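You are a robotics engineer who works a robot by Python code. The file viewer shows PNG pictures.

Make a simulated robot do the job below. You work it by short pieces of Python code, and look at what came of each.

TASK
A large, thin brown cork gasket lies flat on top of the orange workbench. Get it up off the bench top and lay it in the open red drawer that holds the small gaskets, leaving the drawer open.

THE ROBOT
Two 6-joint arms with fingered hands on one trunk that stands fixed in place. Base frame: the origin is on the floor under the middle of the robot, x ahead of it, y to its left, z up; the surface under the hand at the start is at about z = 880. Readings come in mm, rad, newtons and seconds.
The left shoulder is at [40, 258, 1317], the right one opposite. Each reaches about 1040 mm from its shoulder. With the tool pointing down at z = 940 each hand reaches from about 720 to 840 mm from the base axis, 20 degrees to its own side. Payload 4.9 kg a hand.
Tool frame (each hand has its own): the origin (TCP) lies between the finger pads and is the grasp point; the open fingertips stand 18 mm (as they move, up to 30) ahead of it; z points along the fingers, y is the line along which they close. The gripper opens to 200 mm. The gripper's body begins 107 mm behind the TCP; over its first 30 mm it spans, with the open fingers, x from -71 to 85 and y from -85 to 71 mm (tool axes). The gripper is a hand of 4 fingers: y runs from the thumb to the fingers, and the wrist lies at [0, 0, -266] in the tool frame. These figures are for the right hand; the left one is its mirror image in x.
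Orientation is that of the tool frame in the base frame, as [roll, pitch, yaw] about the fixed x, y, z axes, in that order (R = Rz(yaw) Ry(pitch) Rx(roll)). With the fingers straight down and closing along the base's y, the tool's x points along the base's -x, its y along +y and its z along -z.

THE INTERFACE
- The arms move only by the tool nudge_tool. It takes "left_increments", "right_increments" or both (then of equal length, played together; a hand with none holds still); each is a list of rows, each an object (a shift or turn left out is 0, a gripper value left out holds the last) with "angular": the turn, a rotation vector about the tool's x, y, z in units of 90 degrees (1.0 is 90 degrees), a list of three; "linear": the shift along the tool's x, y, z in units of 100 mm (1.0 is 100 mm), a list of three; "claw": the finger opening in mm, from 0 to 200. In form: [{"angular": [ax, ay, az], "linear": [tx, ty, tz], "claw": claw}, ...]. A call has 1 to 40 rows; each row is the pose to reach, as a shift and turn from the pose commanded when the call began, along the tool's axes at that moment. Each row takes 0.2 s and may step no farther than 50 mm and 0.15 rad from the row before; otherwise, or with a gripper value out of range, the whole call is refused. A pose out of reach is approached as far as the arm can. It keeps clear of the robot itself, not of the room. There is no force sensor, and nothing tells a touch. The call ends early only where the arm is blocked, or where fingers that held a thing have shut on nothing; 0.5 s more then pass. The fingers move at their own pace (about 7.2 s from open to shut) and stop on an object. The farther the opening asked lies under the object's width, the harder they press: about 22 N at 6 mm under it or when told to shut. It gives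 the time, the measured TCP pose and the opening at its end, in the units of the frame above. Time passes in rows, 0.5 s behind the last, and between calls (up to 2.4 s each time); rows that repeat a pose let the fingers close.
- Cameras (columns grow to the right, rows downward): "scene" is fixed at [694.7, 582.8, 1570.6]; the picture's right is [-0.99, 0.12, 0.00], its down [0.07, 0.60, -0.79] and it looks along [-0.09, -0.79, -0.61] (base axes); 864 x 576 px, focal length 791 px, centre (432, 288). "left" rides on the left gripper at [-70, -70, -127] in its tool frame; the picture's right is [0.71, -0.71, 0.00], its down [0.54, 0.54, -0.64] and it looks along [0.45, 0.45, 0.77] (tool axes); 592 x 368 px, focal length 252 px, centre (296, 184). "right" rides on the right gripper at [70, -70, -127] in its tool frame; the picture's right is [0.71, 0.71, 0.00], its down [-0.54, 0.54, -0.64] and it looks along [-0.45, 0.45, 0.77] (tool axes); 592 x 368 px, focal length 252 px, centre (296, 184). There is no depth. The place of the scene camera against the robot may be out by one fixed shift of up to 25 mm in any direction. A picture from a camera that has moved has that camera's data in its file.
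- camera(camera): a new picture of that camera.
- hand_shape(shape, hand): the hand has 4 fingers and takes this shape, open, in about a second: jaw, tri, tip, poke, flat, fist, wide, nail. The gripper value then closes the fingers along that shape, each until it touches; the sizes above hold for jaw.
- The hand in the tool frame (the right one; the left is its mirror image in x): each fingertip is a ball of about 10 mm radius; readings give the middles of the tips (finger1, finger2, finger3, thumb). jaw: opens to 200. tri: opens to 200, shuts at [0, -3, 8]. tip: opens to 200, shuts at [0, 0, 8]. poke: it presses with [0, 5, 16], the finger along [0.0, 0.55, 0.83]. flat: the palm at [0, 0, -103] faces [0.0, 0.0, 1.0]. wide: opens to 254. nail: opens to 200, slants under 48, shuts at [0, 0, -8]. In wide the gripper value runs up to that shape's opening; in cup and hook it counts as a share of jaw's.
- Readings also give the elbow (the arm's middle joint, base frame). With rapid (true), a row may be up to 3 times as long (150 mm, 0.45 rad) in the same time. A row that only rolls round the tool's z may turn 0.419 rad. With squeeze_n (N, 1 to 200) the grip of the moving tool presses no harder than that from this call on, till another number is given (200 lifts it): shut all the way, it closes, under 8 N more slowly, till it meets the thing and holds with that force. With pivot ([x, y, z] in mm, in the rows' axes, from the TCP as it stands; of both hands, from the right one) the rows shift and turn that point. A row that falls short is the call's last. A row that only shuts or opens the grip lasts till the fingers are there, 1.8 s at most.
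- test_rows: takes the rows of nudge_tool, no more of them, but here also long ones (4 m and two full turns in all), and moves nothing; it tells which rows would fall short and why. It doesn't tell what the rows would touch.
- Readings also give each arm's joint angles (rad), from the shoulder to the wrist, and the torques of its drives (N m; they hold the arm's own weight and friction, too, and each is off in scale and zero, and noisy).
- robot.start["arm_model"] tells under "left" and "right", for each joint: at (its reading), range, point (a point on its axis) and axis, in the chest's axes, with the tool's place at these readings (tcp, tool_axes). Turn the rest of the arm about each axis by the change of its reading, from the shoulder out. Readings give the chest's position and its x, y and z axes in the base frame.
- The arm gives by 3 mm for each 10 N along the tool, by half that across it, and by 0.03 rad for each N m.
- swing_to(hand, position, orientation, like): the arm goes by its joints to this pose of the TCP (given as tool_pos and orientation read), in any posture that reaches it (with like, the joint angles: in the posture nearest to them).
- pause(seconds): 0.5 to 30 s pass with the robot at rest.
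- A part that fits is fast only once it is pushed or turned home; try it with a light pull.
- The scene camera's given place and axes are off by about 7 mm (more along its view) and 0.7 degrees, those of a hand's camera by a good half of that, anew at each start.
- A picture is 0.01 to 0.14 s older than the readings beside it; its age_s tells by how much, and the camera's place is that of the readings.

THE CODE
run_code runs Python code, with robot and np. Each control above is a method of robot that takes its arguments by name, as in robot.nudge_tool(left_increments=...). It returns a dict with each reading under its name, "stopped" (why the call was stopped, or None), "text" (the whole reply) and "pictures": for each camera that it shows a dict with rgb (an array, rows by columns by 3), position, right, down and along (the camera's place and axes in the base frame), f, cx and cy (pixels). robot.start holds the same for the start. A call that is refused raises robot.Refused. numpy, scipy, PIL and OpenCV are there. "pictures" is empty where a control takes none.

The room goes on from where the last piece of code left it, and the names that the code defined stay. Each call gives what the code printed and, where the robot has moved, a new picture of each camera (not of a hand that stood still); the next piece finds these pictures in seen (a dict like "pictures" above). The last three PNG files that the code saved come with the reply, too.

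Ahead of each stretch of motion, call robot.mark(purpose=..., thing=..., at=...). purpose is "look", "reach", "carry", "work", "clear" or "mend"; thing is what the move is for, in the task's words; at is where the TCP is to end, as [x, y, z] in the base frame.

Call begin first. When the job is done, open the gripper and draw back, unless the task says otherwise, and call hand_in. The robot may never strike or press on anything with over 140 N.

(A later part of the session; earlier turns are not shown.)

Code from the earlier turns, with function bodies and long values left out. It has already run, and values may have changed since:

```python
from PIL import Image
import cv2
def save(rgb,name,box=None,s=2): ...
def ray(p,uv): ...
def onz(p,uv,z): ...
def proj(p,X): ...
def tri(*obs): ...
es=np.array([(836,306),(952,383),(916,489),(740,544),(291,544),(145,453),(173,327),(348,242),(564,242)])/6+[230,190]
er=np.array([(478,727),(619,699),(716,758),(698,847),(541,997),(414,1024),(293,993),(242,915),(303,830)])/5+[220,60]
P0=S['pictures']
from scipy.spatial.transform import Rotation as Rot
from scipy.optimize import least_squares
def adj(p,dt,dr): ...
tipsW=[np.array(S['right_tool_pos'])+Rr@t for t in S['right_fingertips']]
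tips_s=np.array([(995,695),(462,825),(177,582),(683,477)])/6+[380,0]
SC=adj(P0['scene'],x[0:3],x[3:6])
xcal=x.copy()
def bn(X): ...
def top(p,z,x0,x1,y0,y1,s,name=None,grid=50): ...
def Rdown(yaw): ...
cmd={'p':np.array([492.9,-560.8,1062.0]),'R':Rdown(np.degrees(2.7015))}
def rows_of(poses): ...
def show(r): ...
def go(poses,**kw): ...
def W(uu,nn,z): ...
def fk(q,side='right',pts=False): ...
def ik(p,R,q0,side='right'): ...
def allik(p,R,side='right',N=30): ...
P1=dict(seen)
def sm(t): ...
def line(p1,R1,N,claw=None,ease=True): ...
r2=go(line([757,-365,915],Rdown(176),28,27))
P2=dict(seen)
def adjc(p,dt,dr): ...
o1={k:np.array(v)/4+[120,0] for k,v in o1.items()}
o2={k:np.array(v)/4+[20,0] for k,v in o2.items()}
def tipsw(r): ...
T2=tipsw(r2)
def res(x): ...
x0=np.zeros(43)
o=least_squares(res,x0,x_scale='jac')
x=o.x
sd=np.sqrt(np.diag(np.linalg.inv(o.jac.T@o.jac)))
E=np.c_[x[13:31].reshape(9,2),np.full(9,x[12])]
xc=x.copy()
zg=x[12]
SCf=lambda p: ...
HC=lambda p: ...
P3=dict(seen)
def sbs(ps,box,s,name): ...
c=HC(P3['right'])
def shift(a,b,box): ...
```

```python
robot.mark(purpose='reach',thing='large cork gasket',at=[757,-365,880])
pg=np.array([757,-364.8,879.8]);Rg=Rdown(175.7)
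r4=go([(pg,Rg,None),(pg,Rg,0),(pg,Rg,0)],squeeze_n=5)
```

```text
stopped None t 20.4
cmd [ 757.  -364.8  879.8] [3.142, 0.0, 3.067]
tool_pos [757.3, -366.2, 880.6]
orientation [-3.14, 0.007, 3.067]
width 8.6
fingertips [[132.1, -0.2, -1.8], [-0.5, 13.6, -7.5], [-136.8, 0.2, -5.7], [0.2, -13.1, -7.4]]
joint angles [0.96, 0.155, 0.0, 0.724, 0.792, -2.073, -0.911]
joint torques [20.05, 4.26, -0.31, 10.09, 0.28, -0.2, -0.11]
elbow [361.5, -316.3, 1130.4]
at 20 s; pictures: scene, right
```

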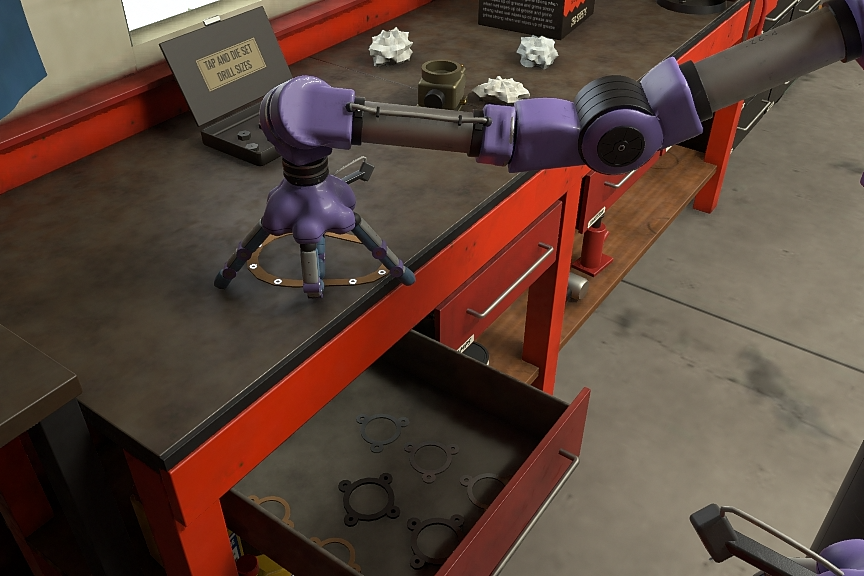

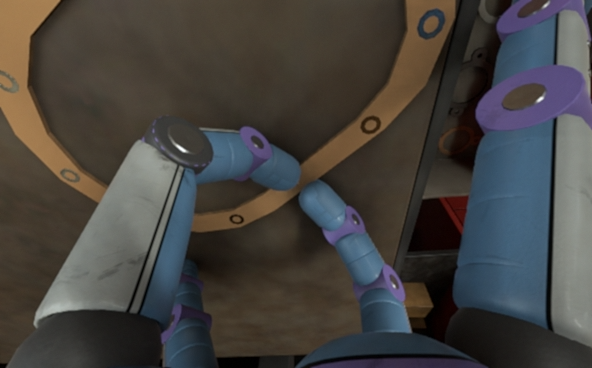

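```python
P4=dict(seen)
robot.mark(purpose='carry',thing='large cork gasket',at=[757,-365,910])
r5=go(line([757,-364.8,910],Rg,7))
```

```text
stopped None t 22.2
cmd [ 757.  -364.8  910. ] [3.142, 0.0, 3.067]
tool_pos [755.3, -364.3, 911.3]
orientation [3.139, -0.001, 3.069]
width 7.9
fingertips [[128.2, -0.2, 0.9], [-0.5, 13.6, -7.5], [-120.4, -0.3, 3.1], [0.2, -13.1, -7.4]]
joint angles [0.97, 0.157, 0.0, 0.782, 0.86, -2.189, -0.84]
joint torques [22.9, 3.71, -0.55, 12.14, 0.07, 0.06, -0.12]
elbow [363.7, -316.6, 1136.5]
at 22 s; pictures: scene, right
```

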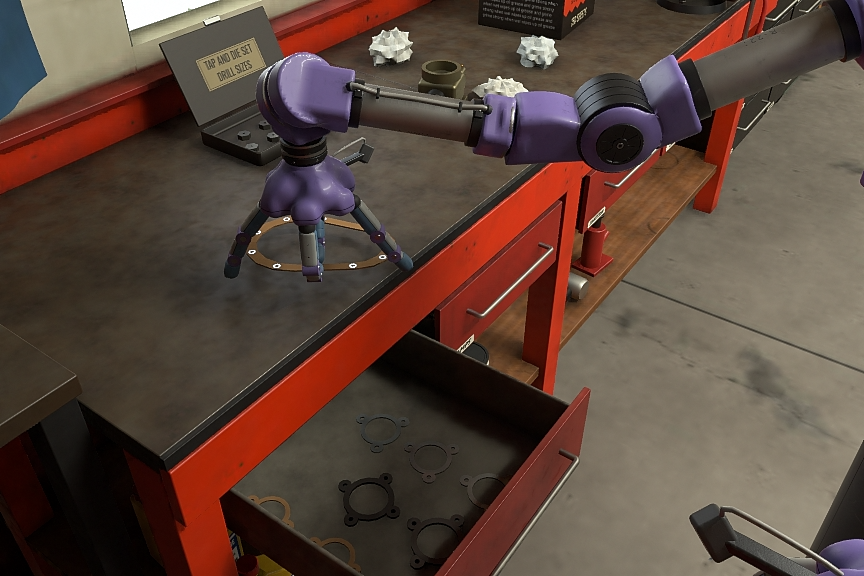

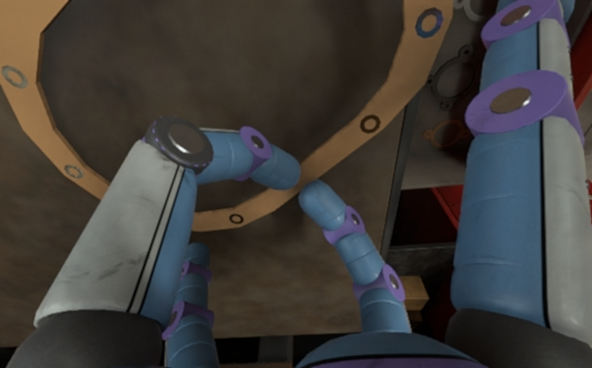

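```python
P5=dict(seen)
sc=SCf(P0['scene']);c0=HC(P0['right']);c1=HC(P1['right']);c2=HC(P2['right'])
A=onz(sc,(160,456),880);B=onz(sc,(565,135),880);u=(A-B)/np.linalg.norm(A-B); n=np.array([-u[1],u[0],0]);print(A,np.degrees(np.arctan2(u[1],u[0])))
def t_(nm,*ob): X,e=tri(*ob);print(nm,X,bn(X),np.array(e))
t_('black1',(sc,(369,499)),(c0,(220+830/5,60+490/5)))
t_('grey',(sc,(861/2,917/2)),(c0,(220+818/5,60+293/5)))
t_('black2',(sc,(436,541)),(c0,(220+1063/5,60+402/5)),(c1,(120+1226/4,245/4)))
t_('cork2',(c0,(220+1118/5,60+534/5)),(c1,(120+1208/4,436/4)),(c2,(20+1706/4,535/4)))
for z in(670,678,686): print(z,'Lwall/front inner corner',bn(onz(c1,(120+1368/4,588/4),z)),'Lwall sc',bn(onz(sc,(231,487.5),z)),'Rwall',bn(onz(sc,(570,404),z)),bn(onz(c0,(1345/3,152/3),z)))
for z in(695,705,715): print(z,'front top',bn(onz(c1,(120+1415/4,636/4),z)),bn(onz(sc,(1169/2,775/2),z)))
for nm,uv in[('blue',(382,430)),('grey2',(489,492)),('cork1',(335,554))]: print(nm,bn(onz(sc,uv,571)))
for z in (850,860): print('apron',z,bn(onz(sc,(171,471),z)),bn(onz(c0,(220+490/5,60),z)))
save(P5['scene']['rgb'],'a.png',(190,170,440,310),s=6);save(P5['right']['rgb'],'b.png',(0,0,470,260),s=4)
```

```text
[940.35 -60.59 880.  ] 47.420394589763674
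black1 [ 706.34 -207.07  574.47] [-266.19   73.21  574.47] [1.57 1.57]
grey [ 602.12 -278.97  570.28] [-389.65  101.29  570.28] [0.52 0.52]
black2 [ 612.07 -118.73  575.01] [-264.93  202.39  575.01] [2.64 1.71 0.98]
cork2 [675.18 -25.67 571.93] [-153.71  218.89  571.93] [1.07 1.16 0.23]
670 Lwall/front inner corner [-99.13 280.82 670.  ] Lwall sc [-113.33  -51.31  670.  ] Rwall [-538.67  266.85  670.  ] [-527.1   233.05  670.  ]
678 Lwall/front inner corner [-104.72  275.27  678.  ] Lwall sc [-109.61  -45.57  678.  ] Rwall [-531.2   269.79  678.  ] [-530.67  229.99  678.  ]
686 Lwall/front inner corner [-110.31  269.72  686.  ] Lwall sc [-105.88  -39.84  686.  ] Rwall [-523.74  272.72  686.  ] [-534.23  226.93  686.  ]
695 front top [-81.19 299.38 695.  ] [-560.81  278.02  695.  ]
705 front top [-88.94 291.68 705.  ] [-550.97  281.67  705.  ]
715 front top [-96.68 283.97 715.  ] [-541.13  285.32  715.  ]
blue [-392.19   -2.25  571.  ]
grey2 [-386.86  215.24  571.  ]
cork1 [-162.88   90.85  571.  ]
apron 850 [ -5.85   2.79 850.  ] [-670.81   21.08  850.  ]
apron 860 [ -1.52  10.99 860.  ] [-673.37   21.53  860.  ]
at 22 s; pictures: a.png, b.png
```

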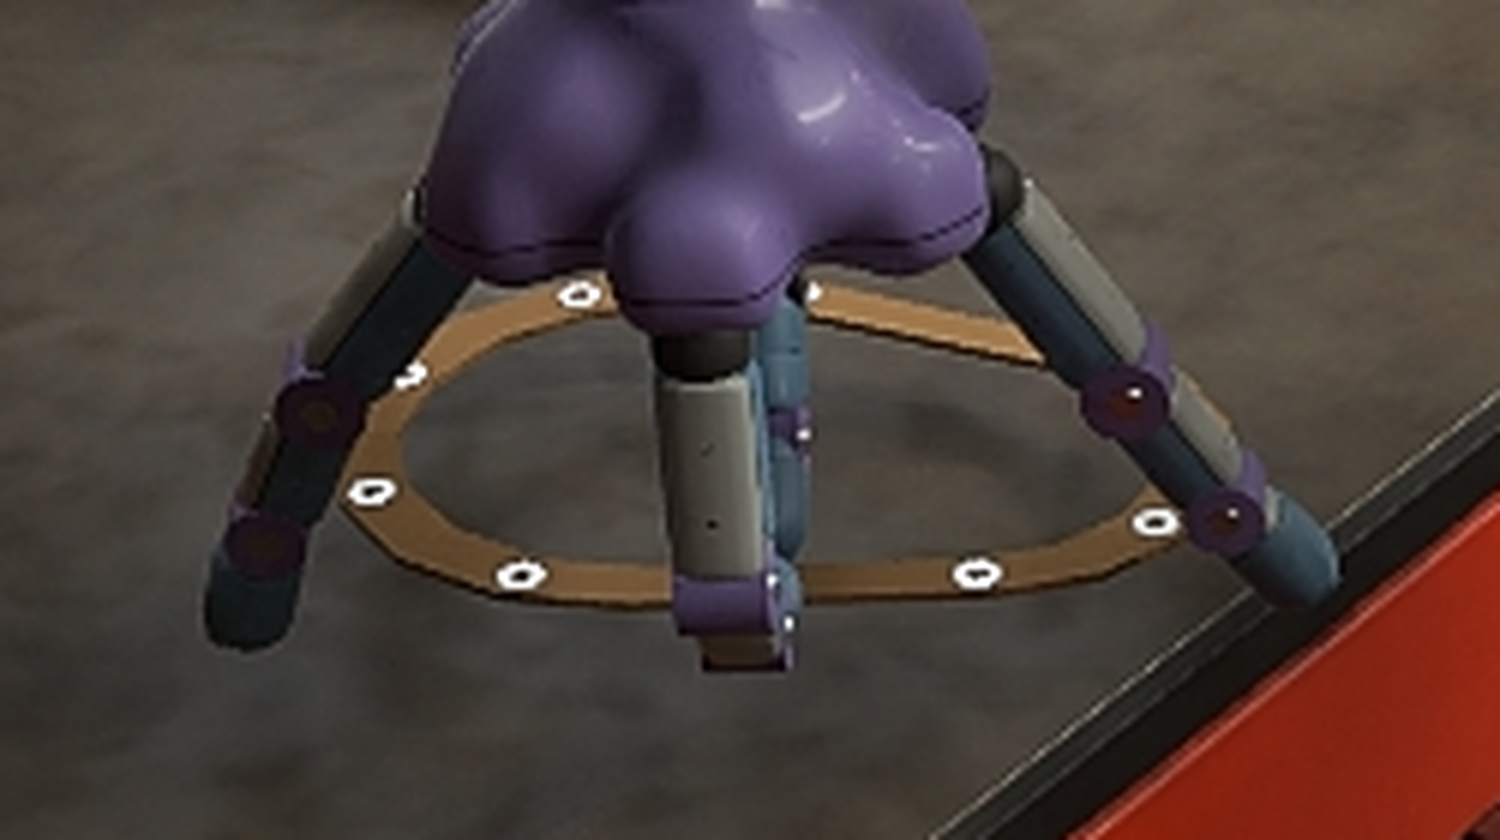

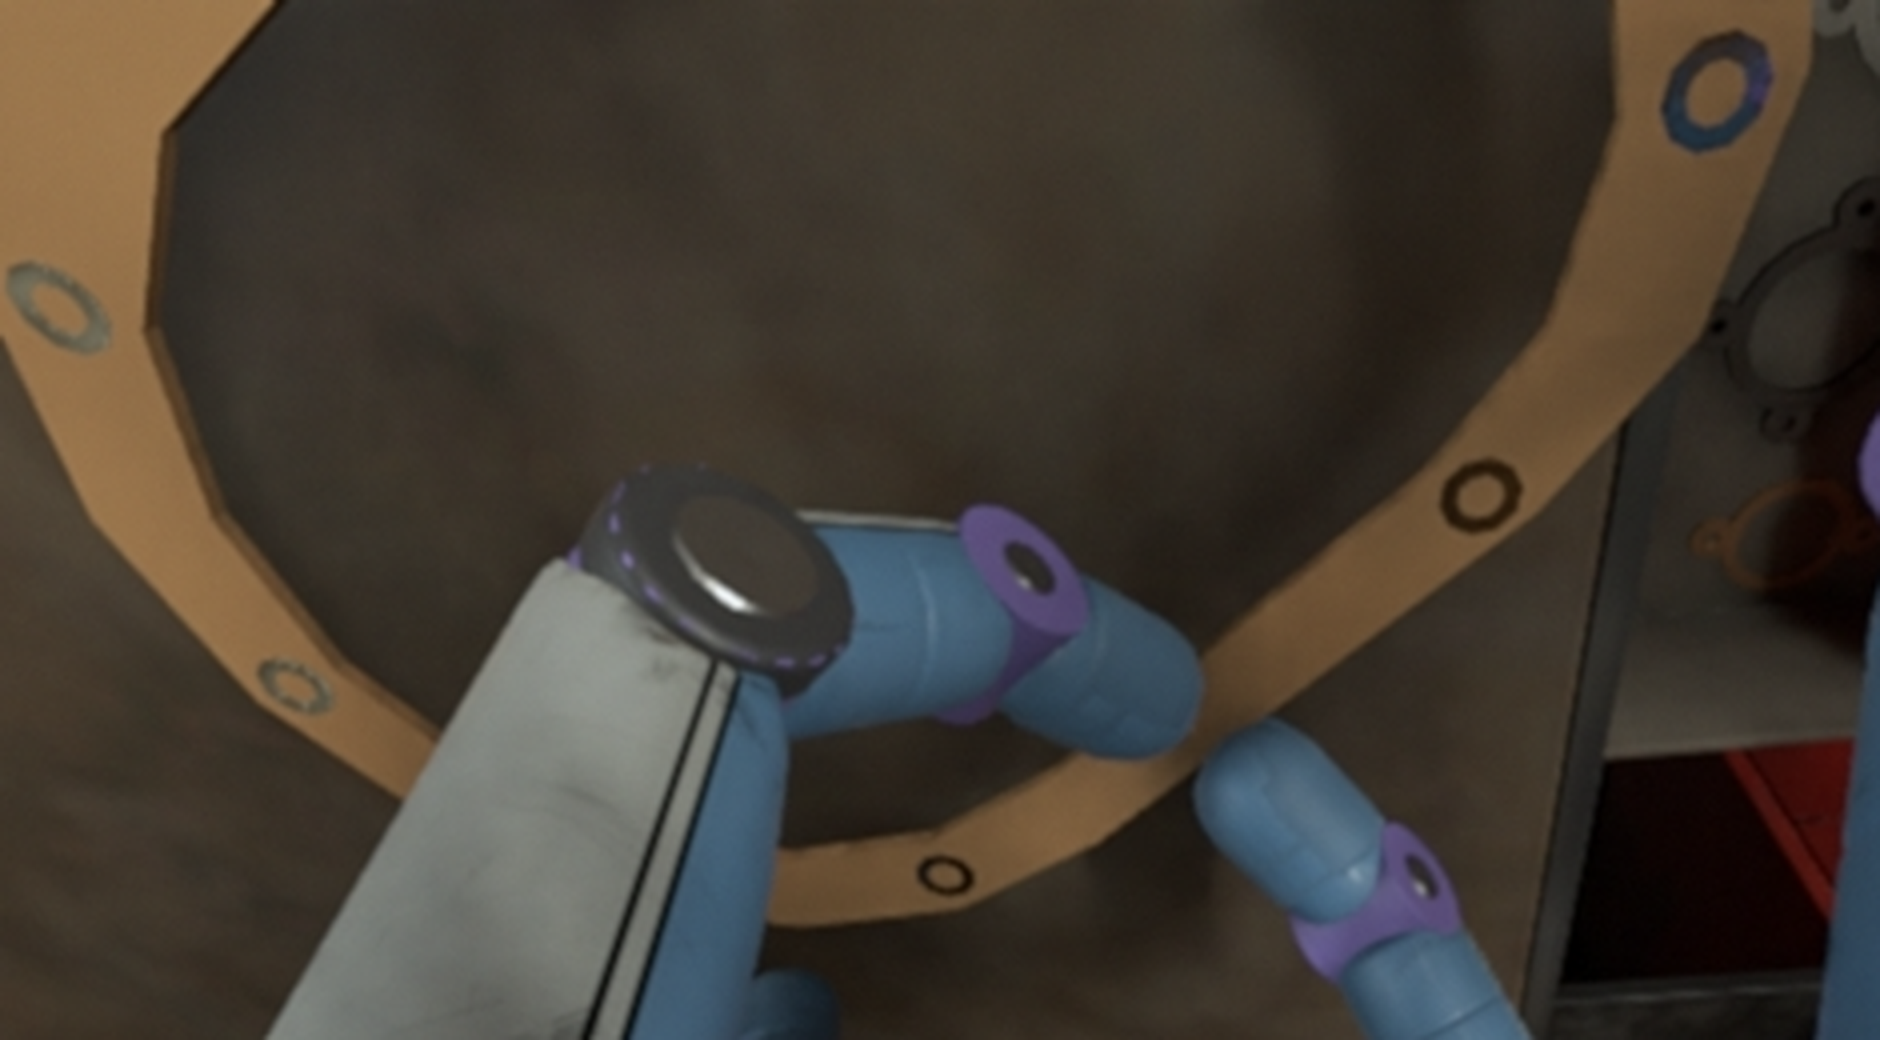

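```python
from scipy.ndimage import gaussian_filter1d
outl=np.array([(700,-352),(790,-359),(822,-367),(846,-387),(861,-415),(864,-447),(853,-478),(834,-502),(806,-517),(773,-520),(742,-510),(668,-468),(648,-448),(637,-422),(640,-394),(652,-372),(675,-357)],float)
GL=Rg.inv().apply(np.c_[outl,np.full(len(outl),880.)]-[757,-365,880]);GL[:,2]=2-GL[:,1]*0.05
def path(way,N,sig=22):
    way=np.array(way,float);d=np.r_[0,np.cumsum(np.linalg.norm(np.diff(way[:,:3],axis=0),axis=1))]
    s=np.linspace(0,d[-1],int(d[-1]));Q=np.array([np.interp(s,d,way[:,k]) for k in range(4)]).T
    m=4*sig;Qe=np.vstack([2*Q[0]-Q[m:0:-1],Q,2*Q[-1]-Q[-2:-m-2:-1]]);Q=gaussian_filter1d(Qe,sig,axis=0)[m:-m]
    v=np.minimum(1,np.minimum(np.arange(1,N+1),np.arange(N,0,-1))/5);t=np.cumsum(v)/v.sum()
    return np.array([np.interp(t*(len(Q)-1),np.arange(len(Q)),Q[:,k]) for k in range(4)]).T
b0=bn(cmd['p'])
Q=path([[b0[0],b0[1],910,175.7],[-280,90,918,212],[-262,207,912,233],[-290,205,770,233],[-320,172,690,233],[-320,170,605,233]],40,18)
poses=[(W(*q[:3]),Rdown(q[3]),None) for q in Q];qq=np.array(r5['right_joint angles'])
for q,(p,R,_) in zip(Q,poses):
    G=np.array([bn(X) for X in p+R.apply(GL)]);qq,e=ik(p,R,qq)
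    print(q,'gasket n %.0f..%.0f zmin %.0f'%(G[:,1].min(),G[:,1].max(),G[:,2].min()),qq,round(e,1))
print(robot.test_rows(right_increments=rows_of(poses))['text'])
```

```text
[-346.73  -67.68  910.16  176.41] gasket n -218..4 zmin 900 [ 0.96  0.15  0.    0.79  0.86 -2.2  -0.84] 0.0
[-344.07  -61.4   910.47  177.83] gasket n -213..8 zmin 901 [ 0.95  0.15  0.    0.82  0.88 -2.22 -0.85] 0.0
[-340.08  -51.97  910.94  179.95] gasket n -205..15 zmin 901 [ 0.93  0.13  0.    0.87  0.89 -2.25 -0.85] 0.0
[-334.76  -39.41  911.56  182.79] gasket n -194..23 zmin 902 [ 0.9   0.12  0.    0.92  0.91 -2.29 -0.86] 0.0
[-328.12  -23.7   912.34  186.34] gasket n -180..34 zmin 903 [ 0.87  0.1   0.    0.98  0.93 -2.34 -0.87] 0.0
[-321.47   -7.99  913.13  189.88] gasket n -165..44 zmin 903 [ 0.84  0.07  0.    1.03  0.95 -2.38 -0.88] 0.0
[-314.82    7.72  913.91  193.43] gasket n -149..55 zmin 904 [ 0.82  0.05  0.    1.08  0.96 -2.43 -0.9 ] 0.0
[-308.17   23.43  914.69  196.97] gasket n -135..67 zmin 905 [ 0.79  0.02  0.    1.12  0.98 -2.47 -0.92] 0.0
[-301.53   39.14  915.47  200.52] gasket n -120..78 zmin 906 [ 0.77 -0.    0.    1.16  0.98 -2.5  -0.94] 0.0
[-294.9    54.85  916.24  204.06] gasket n -105..89 zmin 907 [ 0.75 -0.03  0.    1.2   0.99 -2.54 -0.96] 0.0
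[-288.48   70.63  916.93  207.58] gasket n -89..100 zmin 907 [ 0.73 -0.06  0.    1.23  0.99 -2.57 -0.99] 0.0
[-282.85   86.62  917.3   210.99] gasket n -72..112 zmin 908 [ 0.71 -0.09  0.    1.27  0.99 -2.61 -1.01] 0.0
[-278.62  103.01  917.1   214.23] gasket n -55..125 zmin 907 [ 0.68 -0.12  0.    1.3   0.99 -2.64 -1.04] 0.0
[-275.52  119.72  916.44  217.32] gasket n -36..138 zmin 907 [ 0.66 -0.15  0.    1.34  0.99 -2.67 -1.06] 0.0
[-272.84  136.56  915.61  220.36] gasket n -19..152 zmin 906 [ 0.63 -0.19  0.    1.38  0.99 -2.71 -1.08] 0.0
[-270.25  153.4   914.74  223.38] gasket n -2..166 zmin 905 [ 0.6  -0.22  0.    1.42  0.98 -2.73 -1.11] 0.0
[-267.7   170.13  913.76  226.38] gasket n 16..180 zmin 904 [ 0.57 -0.26  0.    1.45  0.95 -2.75 -1.15] 0.0
[-265.47  185.92  911.9   229.22] gasket n 33..195 zmin 902 [ 0.55 -0.29  0.    1.48  0.92 -2.76 -1.2 ] 0.0
[-264.46  198.2   906.78  231.43] gasket n 47..209 zmin 897 [ 0.52 -0.32  0.    1.5   0.87 -2.74 -1.26] 0.0
[-265.49  204.54  896.15  232.6 ] gasket n 54..216 zmin 886 [ 0.5  -0.33  0.    1.51  0.81 -2.68 -1.33] 0.0
[-268.12  206.26  881.21  232.94] gasket n 56..218 zmin 872 [ 0.47 -0.33  0.    1.5   0.76 -2.62 -1.39] 0.0
[-271.32  206.31  864.74  233.  ] gasket n 56..218 zmin 855 [ 0.45 -0.32  0.    1.49  0.71 -2.54 -1.45] 0.0
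[-274.62  206.1   848.    233.  ] gasket n 56..218 zmin 838 [ 0.43 -0.31  0.    1.48  0.67 -2.48 -1.5 ] 0.0
[-277.92  205.86  831.25  233.  ] gasket n 56..217 zmin 822 [ 0.41 -0.3   0.    1.47  0.63 -2.42 -1.54] 0.0
[-281.23  205.62  814.5   233.  ] gasket n 56..217 zmin 805 [ 0.4  -0.29  0.    1.45  0.6  -2.35 -1.58] 0.0
[-284.59  205.23  797.8   233.  ] gasket n 55..217 zmin 788 [ 0.38 -0.28  0.    1.43  0.57 -2.3  -1.62] 0.0
[-288.23  204.14  781.32  233.  ] gasket n 54..216 zmin 772 [ 0.37 -0.27  0.    1.41  0.55 -2.24 -1.65] 0.0
[-292.54  201.28  765.38  233.  ] gasket n 51..213 zmin 756 [ 0.36 -0.25  0.    1.39  0.53 -2.19 -1.68] 0.0
[-297.63  196.43  750.06  233.  ] gasket n 46..208 zmin 740 [ 0.35 -0.23  0.    1.36  0.52 -2.14 -1.71] 0.0
[-303.11  190.56  735.06  233.  ] gasket n 41..202 zmin 725 [ 0.35 -0.21  0.    1.33  0.51 -2.09 -1.74] 0.0
[-308.64  184.49  720.11  233.  ] gasket n 35..196 zmin 710 [ 0.35 -0.19  0.    1.3   0.51 -2.04 -1.76] 0.0
[-313.77  178.82  705.02  233.  ] gasket n 29..190 zmin 695 [ 0.35 -0.17  0.    1.26  0.5  -1.98 -1.79] 0.0
[-317.58  174.49  689.42  233.  ] gasket n 25..186 zmin 680 [ 0.36 -0.15  0.    1.22  0.48 -1.93 -1.82] 0.0
[-319.43  172.19  673.06  233.  ] gasket n 22..184 zmin 663 [ 0.36 -0.14  0.    1.18  0.46 -1.87 -1.85] 0.0
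[-319.93  171.28  656.18  233.  ] gasket n 21..183 zmin 647 [ 0.37 -0.14  0.    1.12  0.44 -1.81 -1.87] 0.0
[-320.    170.81  639.14  233.  ] gasket n 21..182 zmin 629 [ 0.38 -0.13  0.    1.06  0.41 -1.74 -1.9 ] 0.0
[-320.    170.48  625.48  233.  ] gasket n 21..182 zmin 616 [ 0.39 -0.13  0.    1.01  0.4  -1.69 -1.91] 0.0
[-320.    170.24  615.24  233.  ] gasket n 20..182 zmin 606 [ 0.4  -0.12  0.    0.97  0.38 -1.65 -1.93] 0.0
[-320.    170.08  608.41  233.  ] gasket n 20..182 zmin 599 [ 0.41 -0.12  0.    0.94  0.37 -1.62 -1.94] 0.0
[-320.  170.  605.  233.] gasket n 20..182 zmin 595 [ 0.41 -0.12  0.    0.93  0.37 -1.61 -1.94] 0.0
right hand would fall short: row 17, 18, 19, 20, 21, 22, 23, 24, 25, 26, 27, 28, 29, 30, 31, 32, 33, 34, 35, 36, 37, 38, 39, 40 (row 17: the arm would meet the robot's body; short by 4.0 mm and 0.017 rad; another posture of the arm reaches the last pose)
right fingertips at the last pose, as now bent (base frame): [[522.0, -283.0, 604.0], [587.0, -173.0, 613.0], [671.0, -85.0, 602.0], [609.0, -189.0, 613.0]]
at 22 s; pictures: scene
```

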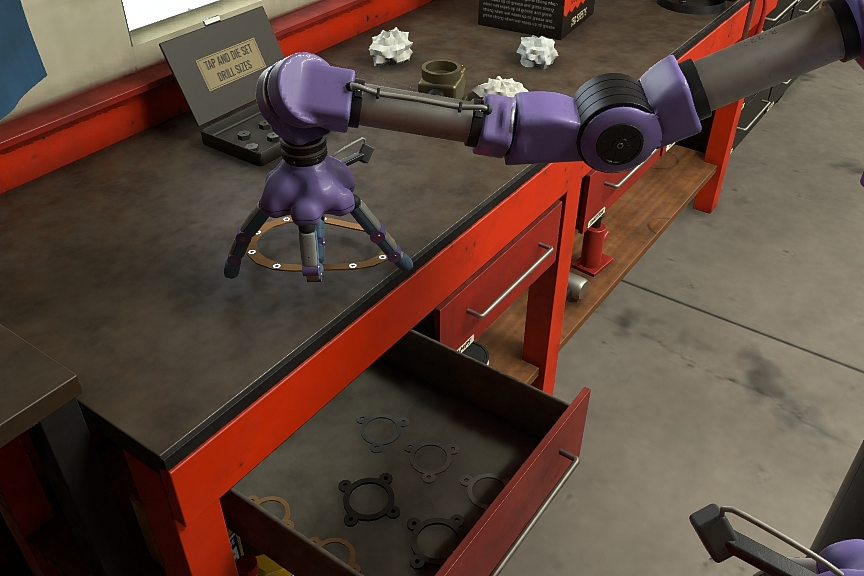

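```python
def Rl(yaw,lx=0,ly=0): return Rot.from_rotvec(np.radians([ly,-lx,0]))*Rdown(yaw)   # lx: fingers lean to +x ; ly: to +y
qn=np.array([0.5,-0.2,0,1.6,0.9,-2.7,-1.2])
for uu in(-400,-370,-340,-310):
  for ly in (0,5,10):
    s=''
    for lx in(0,5,10,15):
        q,e=ik(W(uu,200,905),Rl(233,lx,ly),qn);s+=' | %5.2f %5.2f %s'%(q[1],q[5],'ok' if e<.5 else 'XX')
    print(uu,ly,s)
```

```text
-400 0  | -0.19 -2.86 XX | -0.17 -2.86 XX | -0.17 -2.73 ok | -0.19 -2.51 ok
-400 5  | -0.05 -2.86 XX | -0.06 -2.86 XX | -0.07 -2.76 ok | -0.08 -2.54 ok
-400 10  |  0.07 -2.86 XX |  0.04 -2.86 XX |  0.03 -2.70 ok |  0.04 -2.50 ok
-370 0  | -0.23 -2.86 XX | -0.22 -2.86 XX | -0.24 -2.64 ok | -0.27 -2.44 ok
-370 5  | -0.14 -2.86 XX | -0.14 -2.86 XX | -0.15 -2.70 ok | -0.17 -2.49 ok
-370 10  | -0.03 -2.86 XX | -0.05 -2.86 XX | -0.06 -2.68 ok | -0.07 -2.49 ok
-340 0  | -0.26 -2.86 XX | -0.27 -2.78 ok | -0.30 -2.57 ok | -0.33 -2.38 ok
-340 5  | -0.19 -2.86 XX | -0.20 -2.85 ok | -0.22 -2.62 ok | -0.24 -2.44 ok
-340 10  | -0.11 -2.86 XX | -0.12 -2.85 ok | -0.13 -2.63 ok | -0.15 -2.45 ok
-310 0  | -0.29 -2.86 XX | -0.31 -2.68 ok | -0.34 -2.50 ok | -0.37 -2.32 ok
-310 5  | -0.23 -2.86 XX | -0.24 -2.74 ok | -0.27 -2.55 ok | -0.29 -2.38 ok
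-310 10  | -0.16 -2.86 XX | -0.18 -2.75 ok | -0.19 -2.56 ok | -0.21 -2.40 ok
at 22 s; pictures: none, as the robot has not moved
```

```python
def path(way,N,sig=18,ramp=5):
    way=np.array(way,float);K=way.shape[1];d=np.r_[0,np.cumsum(np.linalg.norm(np.diff(way[:,:3],axis=0),axis=1))]
    s=np.linspace(0,d[-1],int(d[-1]));Q=np.array([np.interp(s,d,way[:,k]) for k in range(K)]).T
    m=4*sig;Qe=np.vstack([2*Q[0]-Q[m:0:-1],Q,2*Q[-1]-Q[-2:-m-2:-1]]);Q=gaussian_filter1d(Qe,sig,axis=0)[m:-m]
    v=np.minimum(1,np.minimum(np.arange(1,N+1),np.arange(N,0,-1))/ramp);t=np.cumsum(v)/v.sum()
    return np.array([np.interp(t*(len(Q)-1),np.arange(len(Q)),Q[:,k]) for k in range(K)]).T
boxes={'bench':([-2000,-700,772],[0,22,880]),'front':([-545,272,550],[-95,297,715]),'L':([-112,-200,560],[-103,275,680]),'R':([-536,-200,560],[-526,275,680])}
def clear(Pw):
    G=np.array([bn(X) for X in Pw]);return min((round(float(np.linalg.norm(np.maximum(0,np.maximum(np.array(lo)-G,G-hi)),axis=1).min())),k) for k,(lo,hi) in boxes.items())
hand_pts=np.array([[140,0,12],[-135,0,14],[0,75,-50],[0,75,-107],[0,-85,-120],[95,-95,-127],[95,-95,-170],[0,60,-25]])
Q=path([[b0[0],b0[1],910,175.7,0,0],[-350,20,930,197,4,1.5],[-355,110,930,220,9,4],[-360,205,918,233,10,6.5],[-355,203,775,233,6,5],[-335,172,690,233,1,1],[-335,170,605,233,0,0]],40,18)
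poses=[(W(*q[:3]),Rl(*q[3:]),None) for q in Q];qq=np.array(r5['right_joint angles'])
for q,(p,R,_) in zip(Q,poses):
    qq,e=ik(p,R,qq)
    print(q.round(),clear(p+R.apply(GL)),clear(p+R.apply(hand_pts)),qq[[1,5]],round(e,1))
print(robot.test_rows(right_increments=rows_of(poses))['text'])
```

```text
[-348.  -68.  911.  176.    0.    0.] (21, 'bench') (17, 'bench') [ 0.16 -2.2 ] 0.0
[-348.  -61.  912.  178.    0.    0.] (22, 'bench') (19, 'bench') [ 0.15 -2.24] 0.0
[-348.  -51.  914.  180.    1.    0.] (24, 'bench') (22, 'bench') [ 0.15 -2.29] 0.0
[-349.  -38.  917.  183.    1.    1.] (27, 'bench') (27, 'bench') [ 0.14 -2.34] 0.0
[-349.  -22.  921.  187.    2.    1.] (29, 'bench') (32, 'bench') [ 0.14 -2.41] 0.0
[-349.   -6.  924.  191.    3.    1.] (31, 'bench') (37, 'bench') [ 0.13 -2.47] 0.0
[-350.   11.  927.  195.    4.    1.] (33, 'bench') (42, 'bench') [ 0.12 -2.53] 0.0
[-351.   27.  929.  199.    4.    2.] (34, 'bench') (46, 'bench') [ 0.11 -2.57] 0.0
[-351.   44.  930.  203.    5.    2.] (33, 'bench') (49, 'bench') [ 0.09 -2.61] 0.0
[-352.   60.  930.  207.    6.    3.] (32, 'bench') (52, 'bench') [ 0.08 -2.64] 0.0
[-353.   77.  930.  212.    7.    3.] (32, 'bench') (57, 'bench') [ 0.06 -2.66] 0.0
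[-354.   93.  930.  216.    8.    4.] (31, 'bench') (71, 'bench') [ 0.04 -2.68] 0.0
[-355.  110.  929.  219.    9.    4.] (32, 'bench') (89, 'bench') [ 0.02 -2.7 ] 0.0
[-356.  127.  928.  222.    9.    4.] (32, 'bench') (108, 'bench') [-0.   -2.72] 0.0
[-357.  143.  926.  225.    9.    5.] (34, 'bench') (127, 'bench') [-0.03 -2.74] 0.0
[-358.  160.  924.  227.   10.    5.] (40, 'bench') (138, 'bench') [-0.06 -2.76] 0.0
[-358.  176.  921.  229.   10.    6.] (41, 'bench') (149, 'bench') [-0.09 -2.77] 0.0
[-359.  190.  917.  231.   10.    6.] (43, 'bench') (158, 'bench') [-0.13 -2.76] 0.0
[-359.  200.  909.  232.   10.    6.] (43, 'bench') (163, 'bench') [-0.15 -2.72] 0.0
[-359.  204.  896.  233.    9.    6.] (38, 'bench') (154, 'bench') [-0.16 -2.65] 0.0
[-359.  204.  880.  233.    9.    6.] (33, 'bench') (141, 'bench') [-0.16 -2.57] 0.0
[-358.  204.  864.  233.    8.    6.] (32, 'bench') (128, 'bench') [-0.16 -2.5 ] 0.0
[-358.  204.  847.  233.    8.    6.] (32, 'bench') (116, 'bench') [-0.16 -2.43] 0.0
[-357.  204.  831.  233.    8.    6.] (32, 'bench') (105, 'bench') [-0.15 -2.37] 0.0
[-356.  204.  814.  233.    7.    5.] (31, 'bench') (95, 'bench') [-0.15 -2.31] 0.0
[-356.  203.  797.  233.    7.    5.] (31, 'bench') (87, 'bench') [-0.15 -2.26] 0.0
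[-354.  202.  781.  233.    6.    5.] (29, 'bench') (79, 'R') [-0.14 -2.2 ] 0.0
[-352.  198.  765.  233.    5.    4.] (28, 'bench') (68, 'R') [-0.14 -2.16] 0.0
[-349.  194.  750.  233.    4.    4.] (34, 'bench') (59, 'R') [-0.14 -2.11] 0.0
[-345.  188.  734.  233.    4.    3.] (45, 'bench') (49, 'front') [-0.13 -2.07] 0.0
[-342.  183.  719.  233.    3.    2.] (60, 'bench') (41, 'front') [-0.13 -2.02] 0.0
[-339.  178.  704.  233.    2.    2.] (75, 'bench') (37, 'front') [-0.13 -1.98] 0.0
[-336.  174.  688.  233.    1.    1.] (80, 'R') (32, 'front') [-0.12 -1.93] 0.0
[-335.  172.  672.  233.    1.    1.] (81, 'R') (26, 'front') [-0.12 -1.87] 0.0
[-335.  171.  655.  233.    1.    1.] (81, 'R') (26, 'front') [-0.12 -1.82] 0.0
[-335.  171.  638.  233.    0.    0.] (81, 'R') (27, 'front') [-0.11 -1.76] 0.0
[-335.  170.  625.  233.    0.    0.] (81, 'R') (27, 'front') [-0.11 -1.71] 0.0
[-335.  170.  615.  233.    0.    0.] (81, 'R') (27, 'front') [-0.11 -1.67] 0.0
[-335.  170.  608.  233.    0.    0.] (81, 'R') (27, 'front') [-0.11 -1.65] 0.0
[-335.  170.  605.  233.    0.    0.] (81, 'R') (27, 'front') [-0.11 -1.63] 0.0
right hand would fall short: row 20, 21, 22 (row 20: the arm would meet the robot's body; short by 7.0 mm and 0.0 rad; another posture of the arm reaches the last pose)
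right fingertips at the last pose, as now bent (base frame): [[511.0, -295.0, 604.0], [577.0, -184.0, 613.0], [661.0, -96.0, 602.0], [599.0, -200.0, 613.0]]
at 22 s; pictures: scene
```

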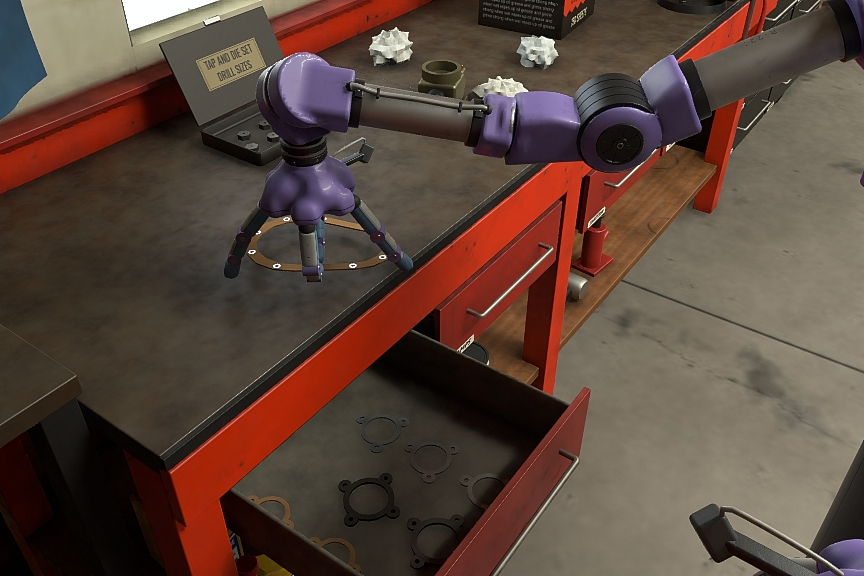

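```python
Q=path([[b0[0],b0[1],910,175.7,0,0],[-350,20,932,197,4,2],[-355,110,933,220,9,6],[-362,202,920,233,10,9.5],[-358,201,775,233,6,7],[-338,172,690,233,1,2],[-335,170,605,233,0,0]],40,18)
poses=[(W(*q[:3]),Rl(*q[3:]),None) for q in Q];qq=np.array(r5['right_joint angles']);L=[]
for q,(p,R,_) in zip(Q,poses):
    qq,e=ik(p,R,qq);L.append([clear(p+R.apply(GL))[0],clear(p+R.apply(hand_pts))[0],qq[1],qq[5],-e])
print(np.min(L,0))
print(robot.test_rows(right_increments=rows_of(poses[1:]+[(W(-335,170,575),Rl(233))]))['text'])
```

```text
[21.   17.   -0.11 -2.77 -0.  ]
every row is in reach
right fingertips at the last pose, as now bent (base frame): [[511.0, -295.0, 574.0], [577.0, -184.0, 583.0], [661.0, -96.0, 572.0], [599.0, -200.0, 583.0]]
at 22 s; pictures: scene
```

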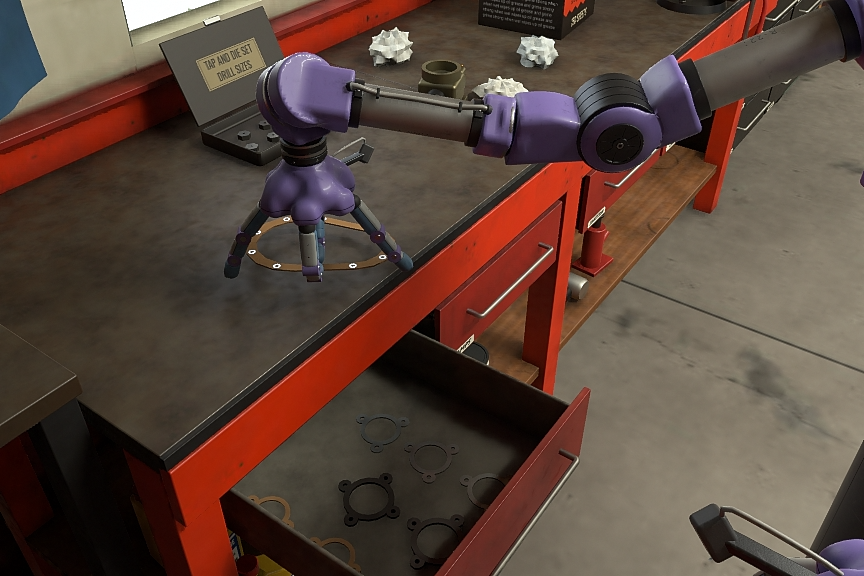

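```python
robot.mark(purpose='carry',thing='large cork gasket',at=[float(v) for v in poses[-1][0].round()])
r6=go(poses)
```

```text
stopped None t 30.5
cmd [ 588.51 -192.24  605.  ] [-3.142, 0.0, -2.217]
tool_pos [587.5, -191.9, 603.5]
orientation [3.139, 0.004, -2.214]
width 8.0
fingertips [[128.2, -0.2, 0.9], [-0.5, 13.6, -7.5], [-121.1, -0.4, 4.2], [0.2, -13.1, -7.4]]
joint angles [0.375, -0.105, 0.0, 0.984, 0.393, -1.63, -1.953]
joint torques [15.73, -2.85, -0.3, 12.3, 0.13, 0.24, -0.11]
elbow [207.4, -220.0, 985.5]
at 31 s; pictures: scene, right
```

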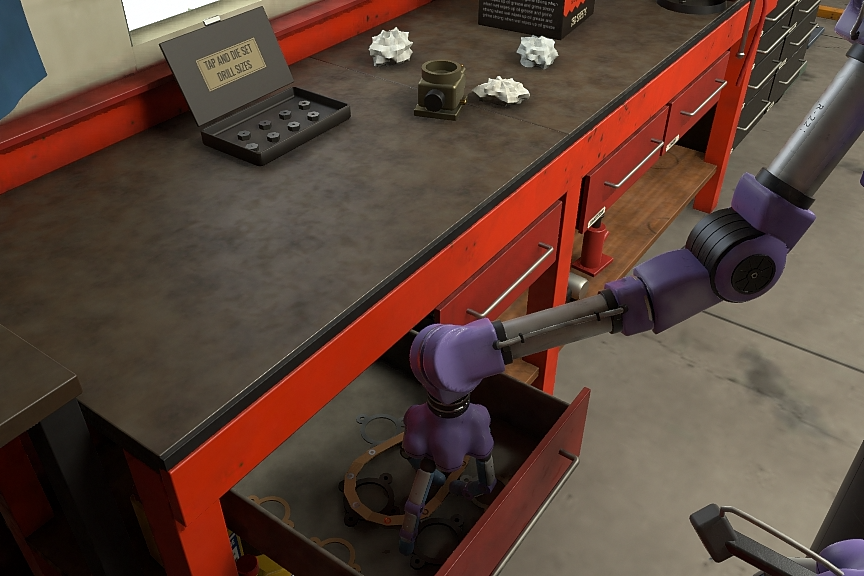

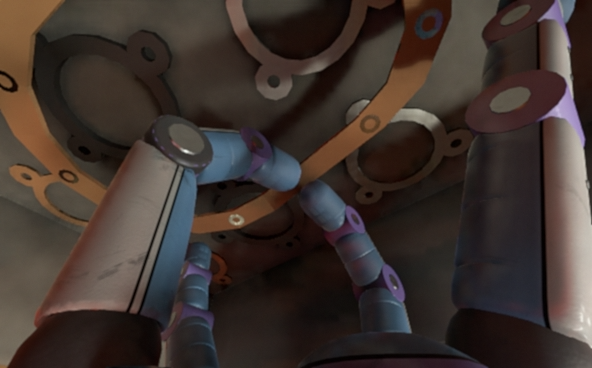

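```python
P6=dict(seen);c6=HC(P6['right'])
t_('grey ear',(sc,(857/2,955/2)),(c6,(274,81)))
t_('black ear',(sc,(772/2,957/2)),(c6,(148.5,54)))
t_('cork ear',(c0,(220+973/5,60+582/5)),(c6,(26,176)))
t_('cork ear',(c0,(220+848/5,60+628/5)),(c6,(26,176)))
t_('grey2 ear',(sc,(932/2,960/2)),(c6,(361,110)))
g=lambda a:(255*(np.asarray(a)/255.)**.6)
save(g(P6['right']['rgb']),'a.png',s=3);save(g(P6['scene']['rgb']),'b.png',(290,380,560,576),s=6)
```

```text
grey ear [ 609.88 -236.6   575.4 ] [-353.21  124.25  575.4 ] [1.3 1.3]
black ear [ 677.79 -241.71  576.91] [-311.02   70.78  576.91] [0.78 0.78]
cork ear [ 672.51 -207.6   681.31] [-289.47   97.75  681.31] [25.98 25.98]
cork ear [ 792.55 -137.09  574.12] [-156.34   57.07  574.12] [0.01 0.01]
grey2 ear [ 552.37 -225.75  573.5 ] [-384.13  173.94  573.5 ] [0.13 0.13]
at 31 s; pictures: a.png, b.png
```

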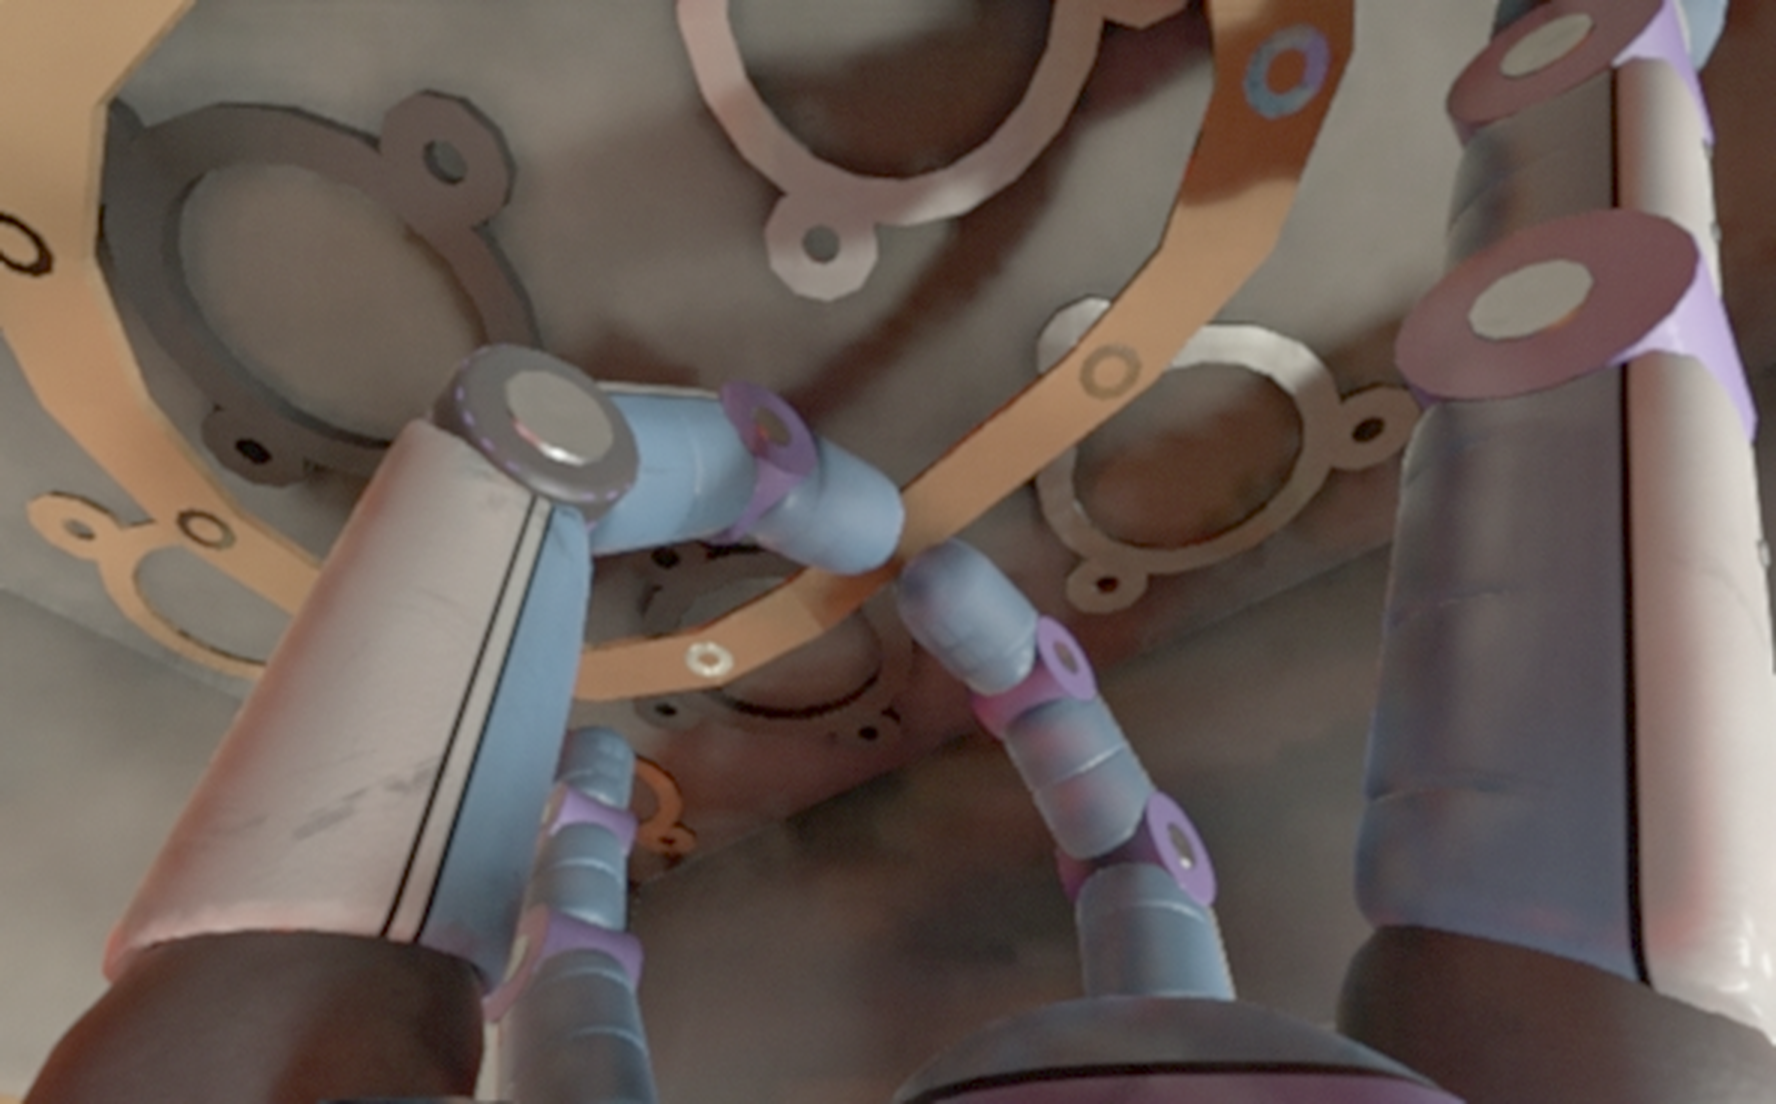

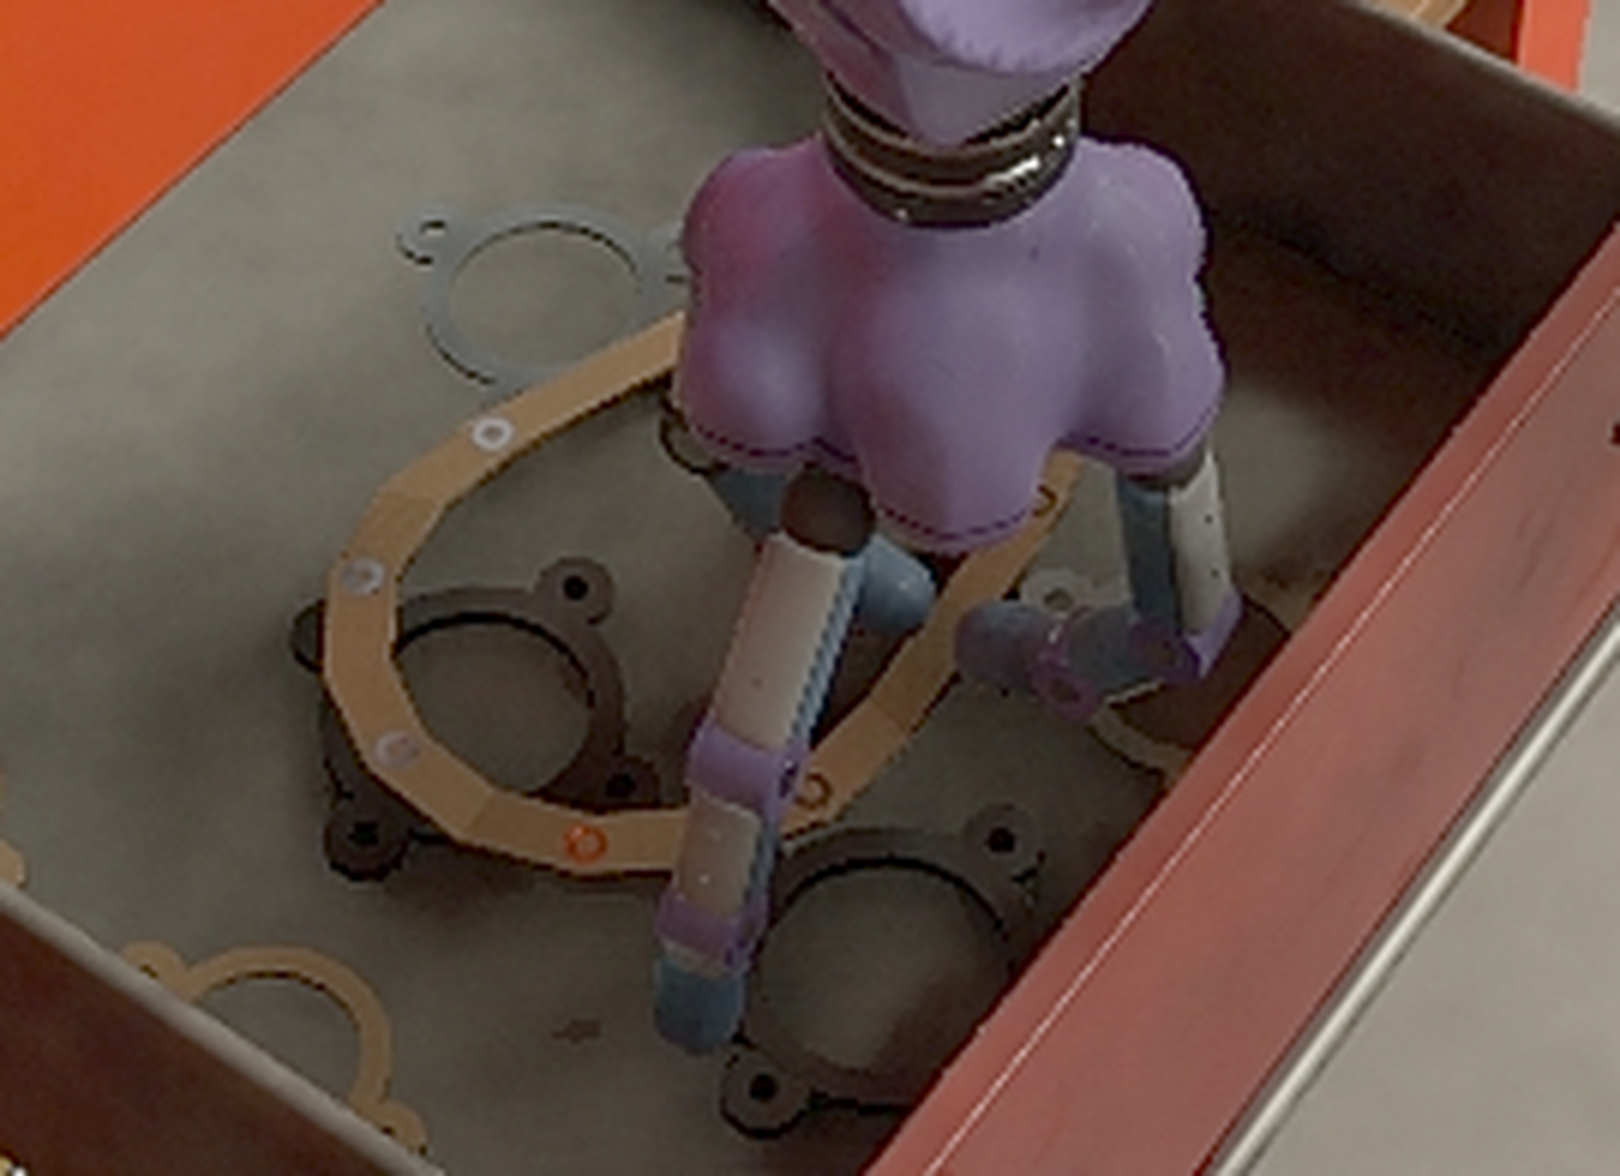

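```python
pp=W(-335,162,585.5);Rp=Rl(233,-1.5,1.4)
robot.mark(purpose='carry',thing='large cork gasket',at=[float(v) for v in pp.round()])
r7=go(line(pp,Rp,6))
if not r7['stopped']:
    robot.mark(purpose='clear',thing='large cork gasket',at=[float(v) for v in pp.round()])
    r8=go([(pp,Rp,32)])
```

```text
stopped None t 32.0
cmd [ 594.4  -197.65  585.5 ] [3.106, 0.004, -2.217]
tool_pos [594.3, -197.8, 586.4]
orientation [3.112, 0.003, -2.215]
width 8.0
fingertips [[128.2, -0.2, 0.9], [-0.5, 13.6, -7.5], [-121.1, -0.4, 4.2], [0.2, -13.1, -7.4]]
joint angles [0.438, -0.084, 0.0, 0.848, 0.403, -1.559, -1.99]
joint torques [16.33, -1.58, -0.43, 11.98, 0.23, 0.23, -0.13]
elbow [227.1, -228.8, 991.3]
stopped None t 33.4
cmd [ 594.4  -197.65  585.5 ] [3.106, 0.004, -2.217]
tool_pos [594.1, -197.8, 586.4]
orientation [3.105, 0.001, -2.214]
width 32.2
fingertips [[140.6, -0.2, -9.2], [0.7, 25.7, -8.2], [-144.8, 0.0, -12.1], [-0.2, -24.1, -8.0]]
joint angles [0.447, -0.084, 0.0, 0.838, 0.407, -1.564, -1.986]
joint torques [16.55, -1.89, -0.49, 11.94, 0.31, 0.15, -0.07]
elbow [231.1, -225.8, 993.2]
at 33 s; pictures: scene, right
```

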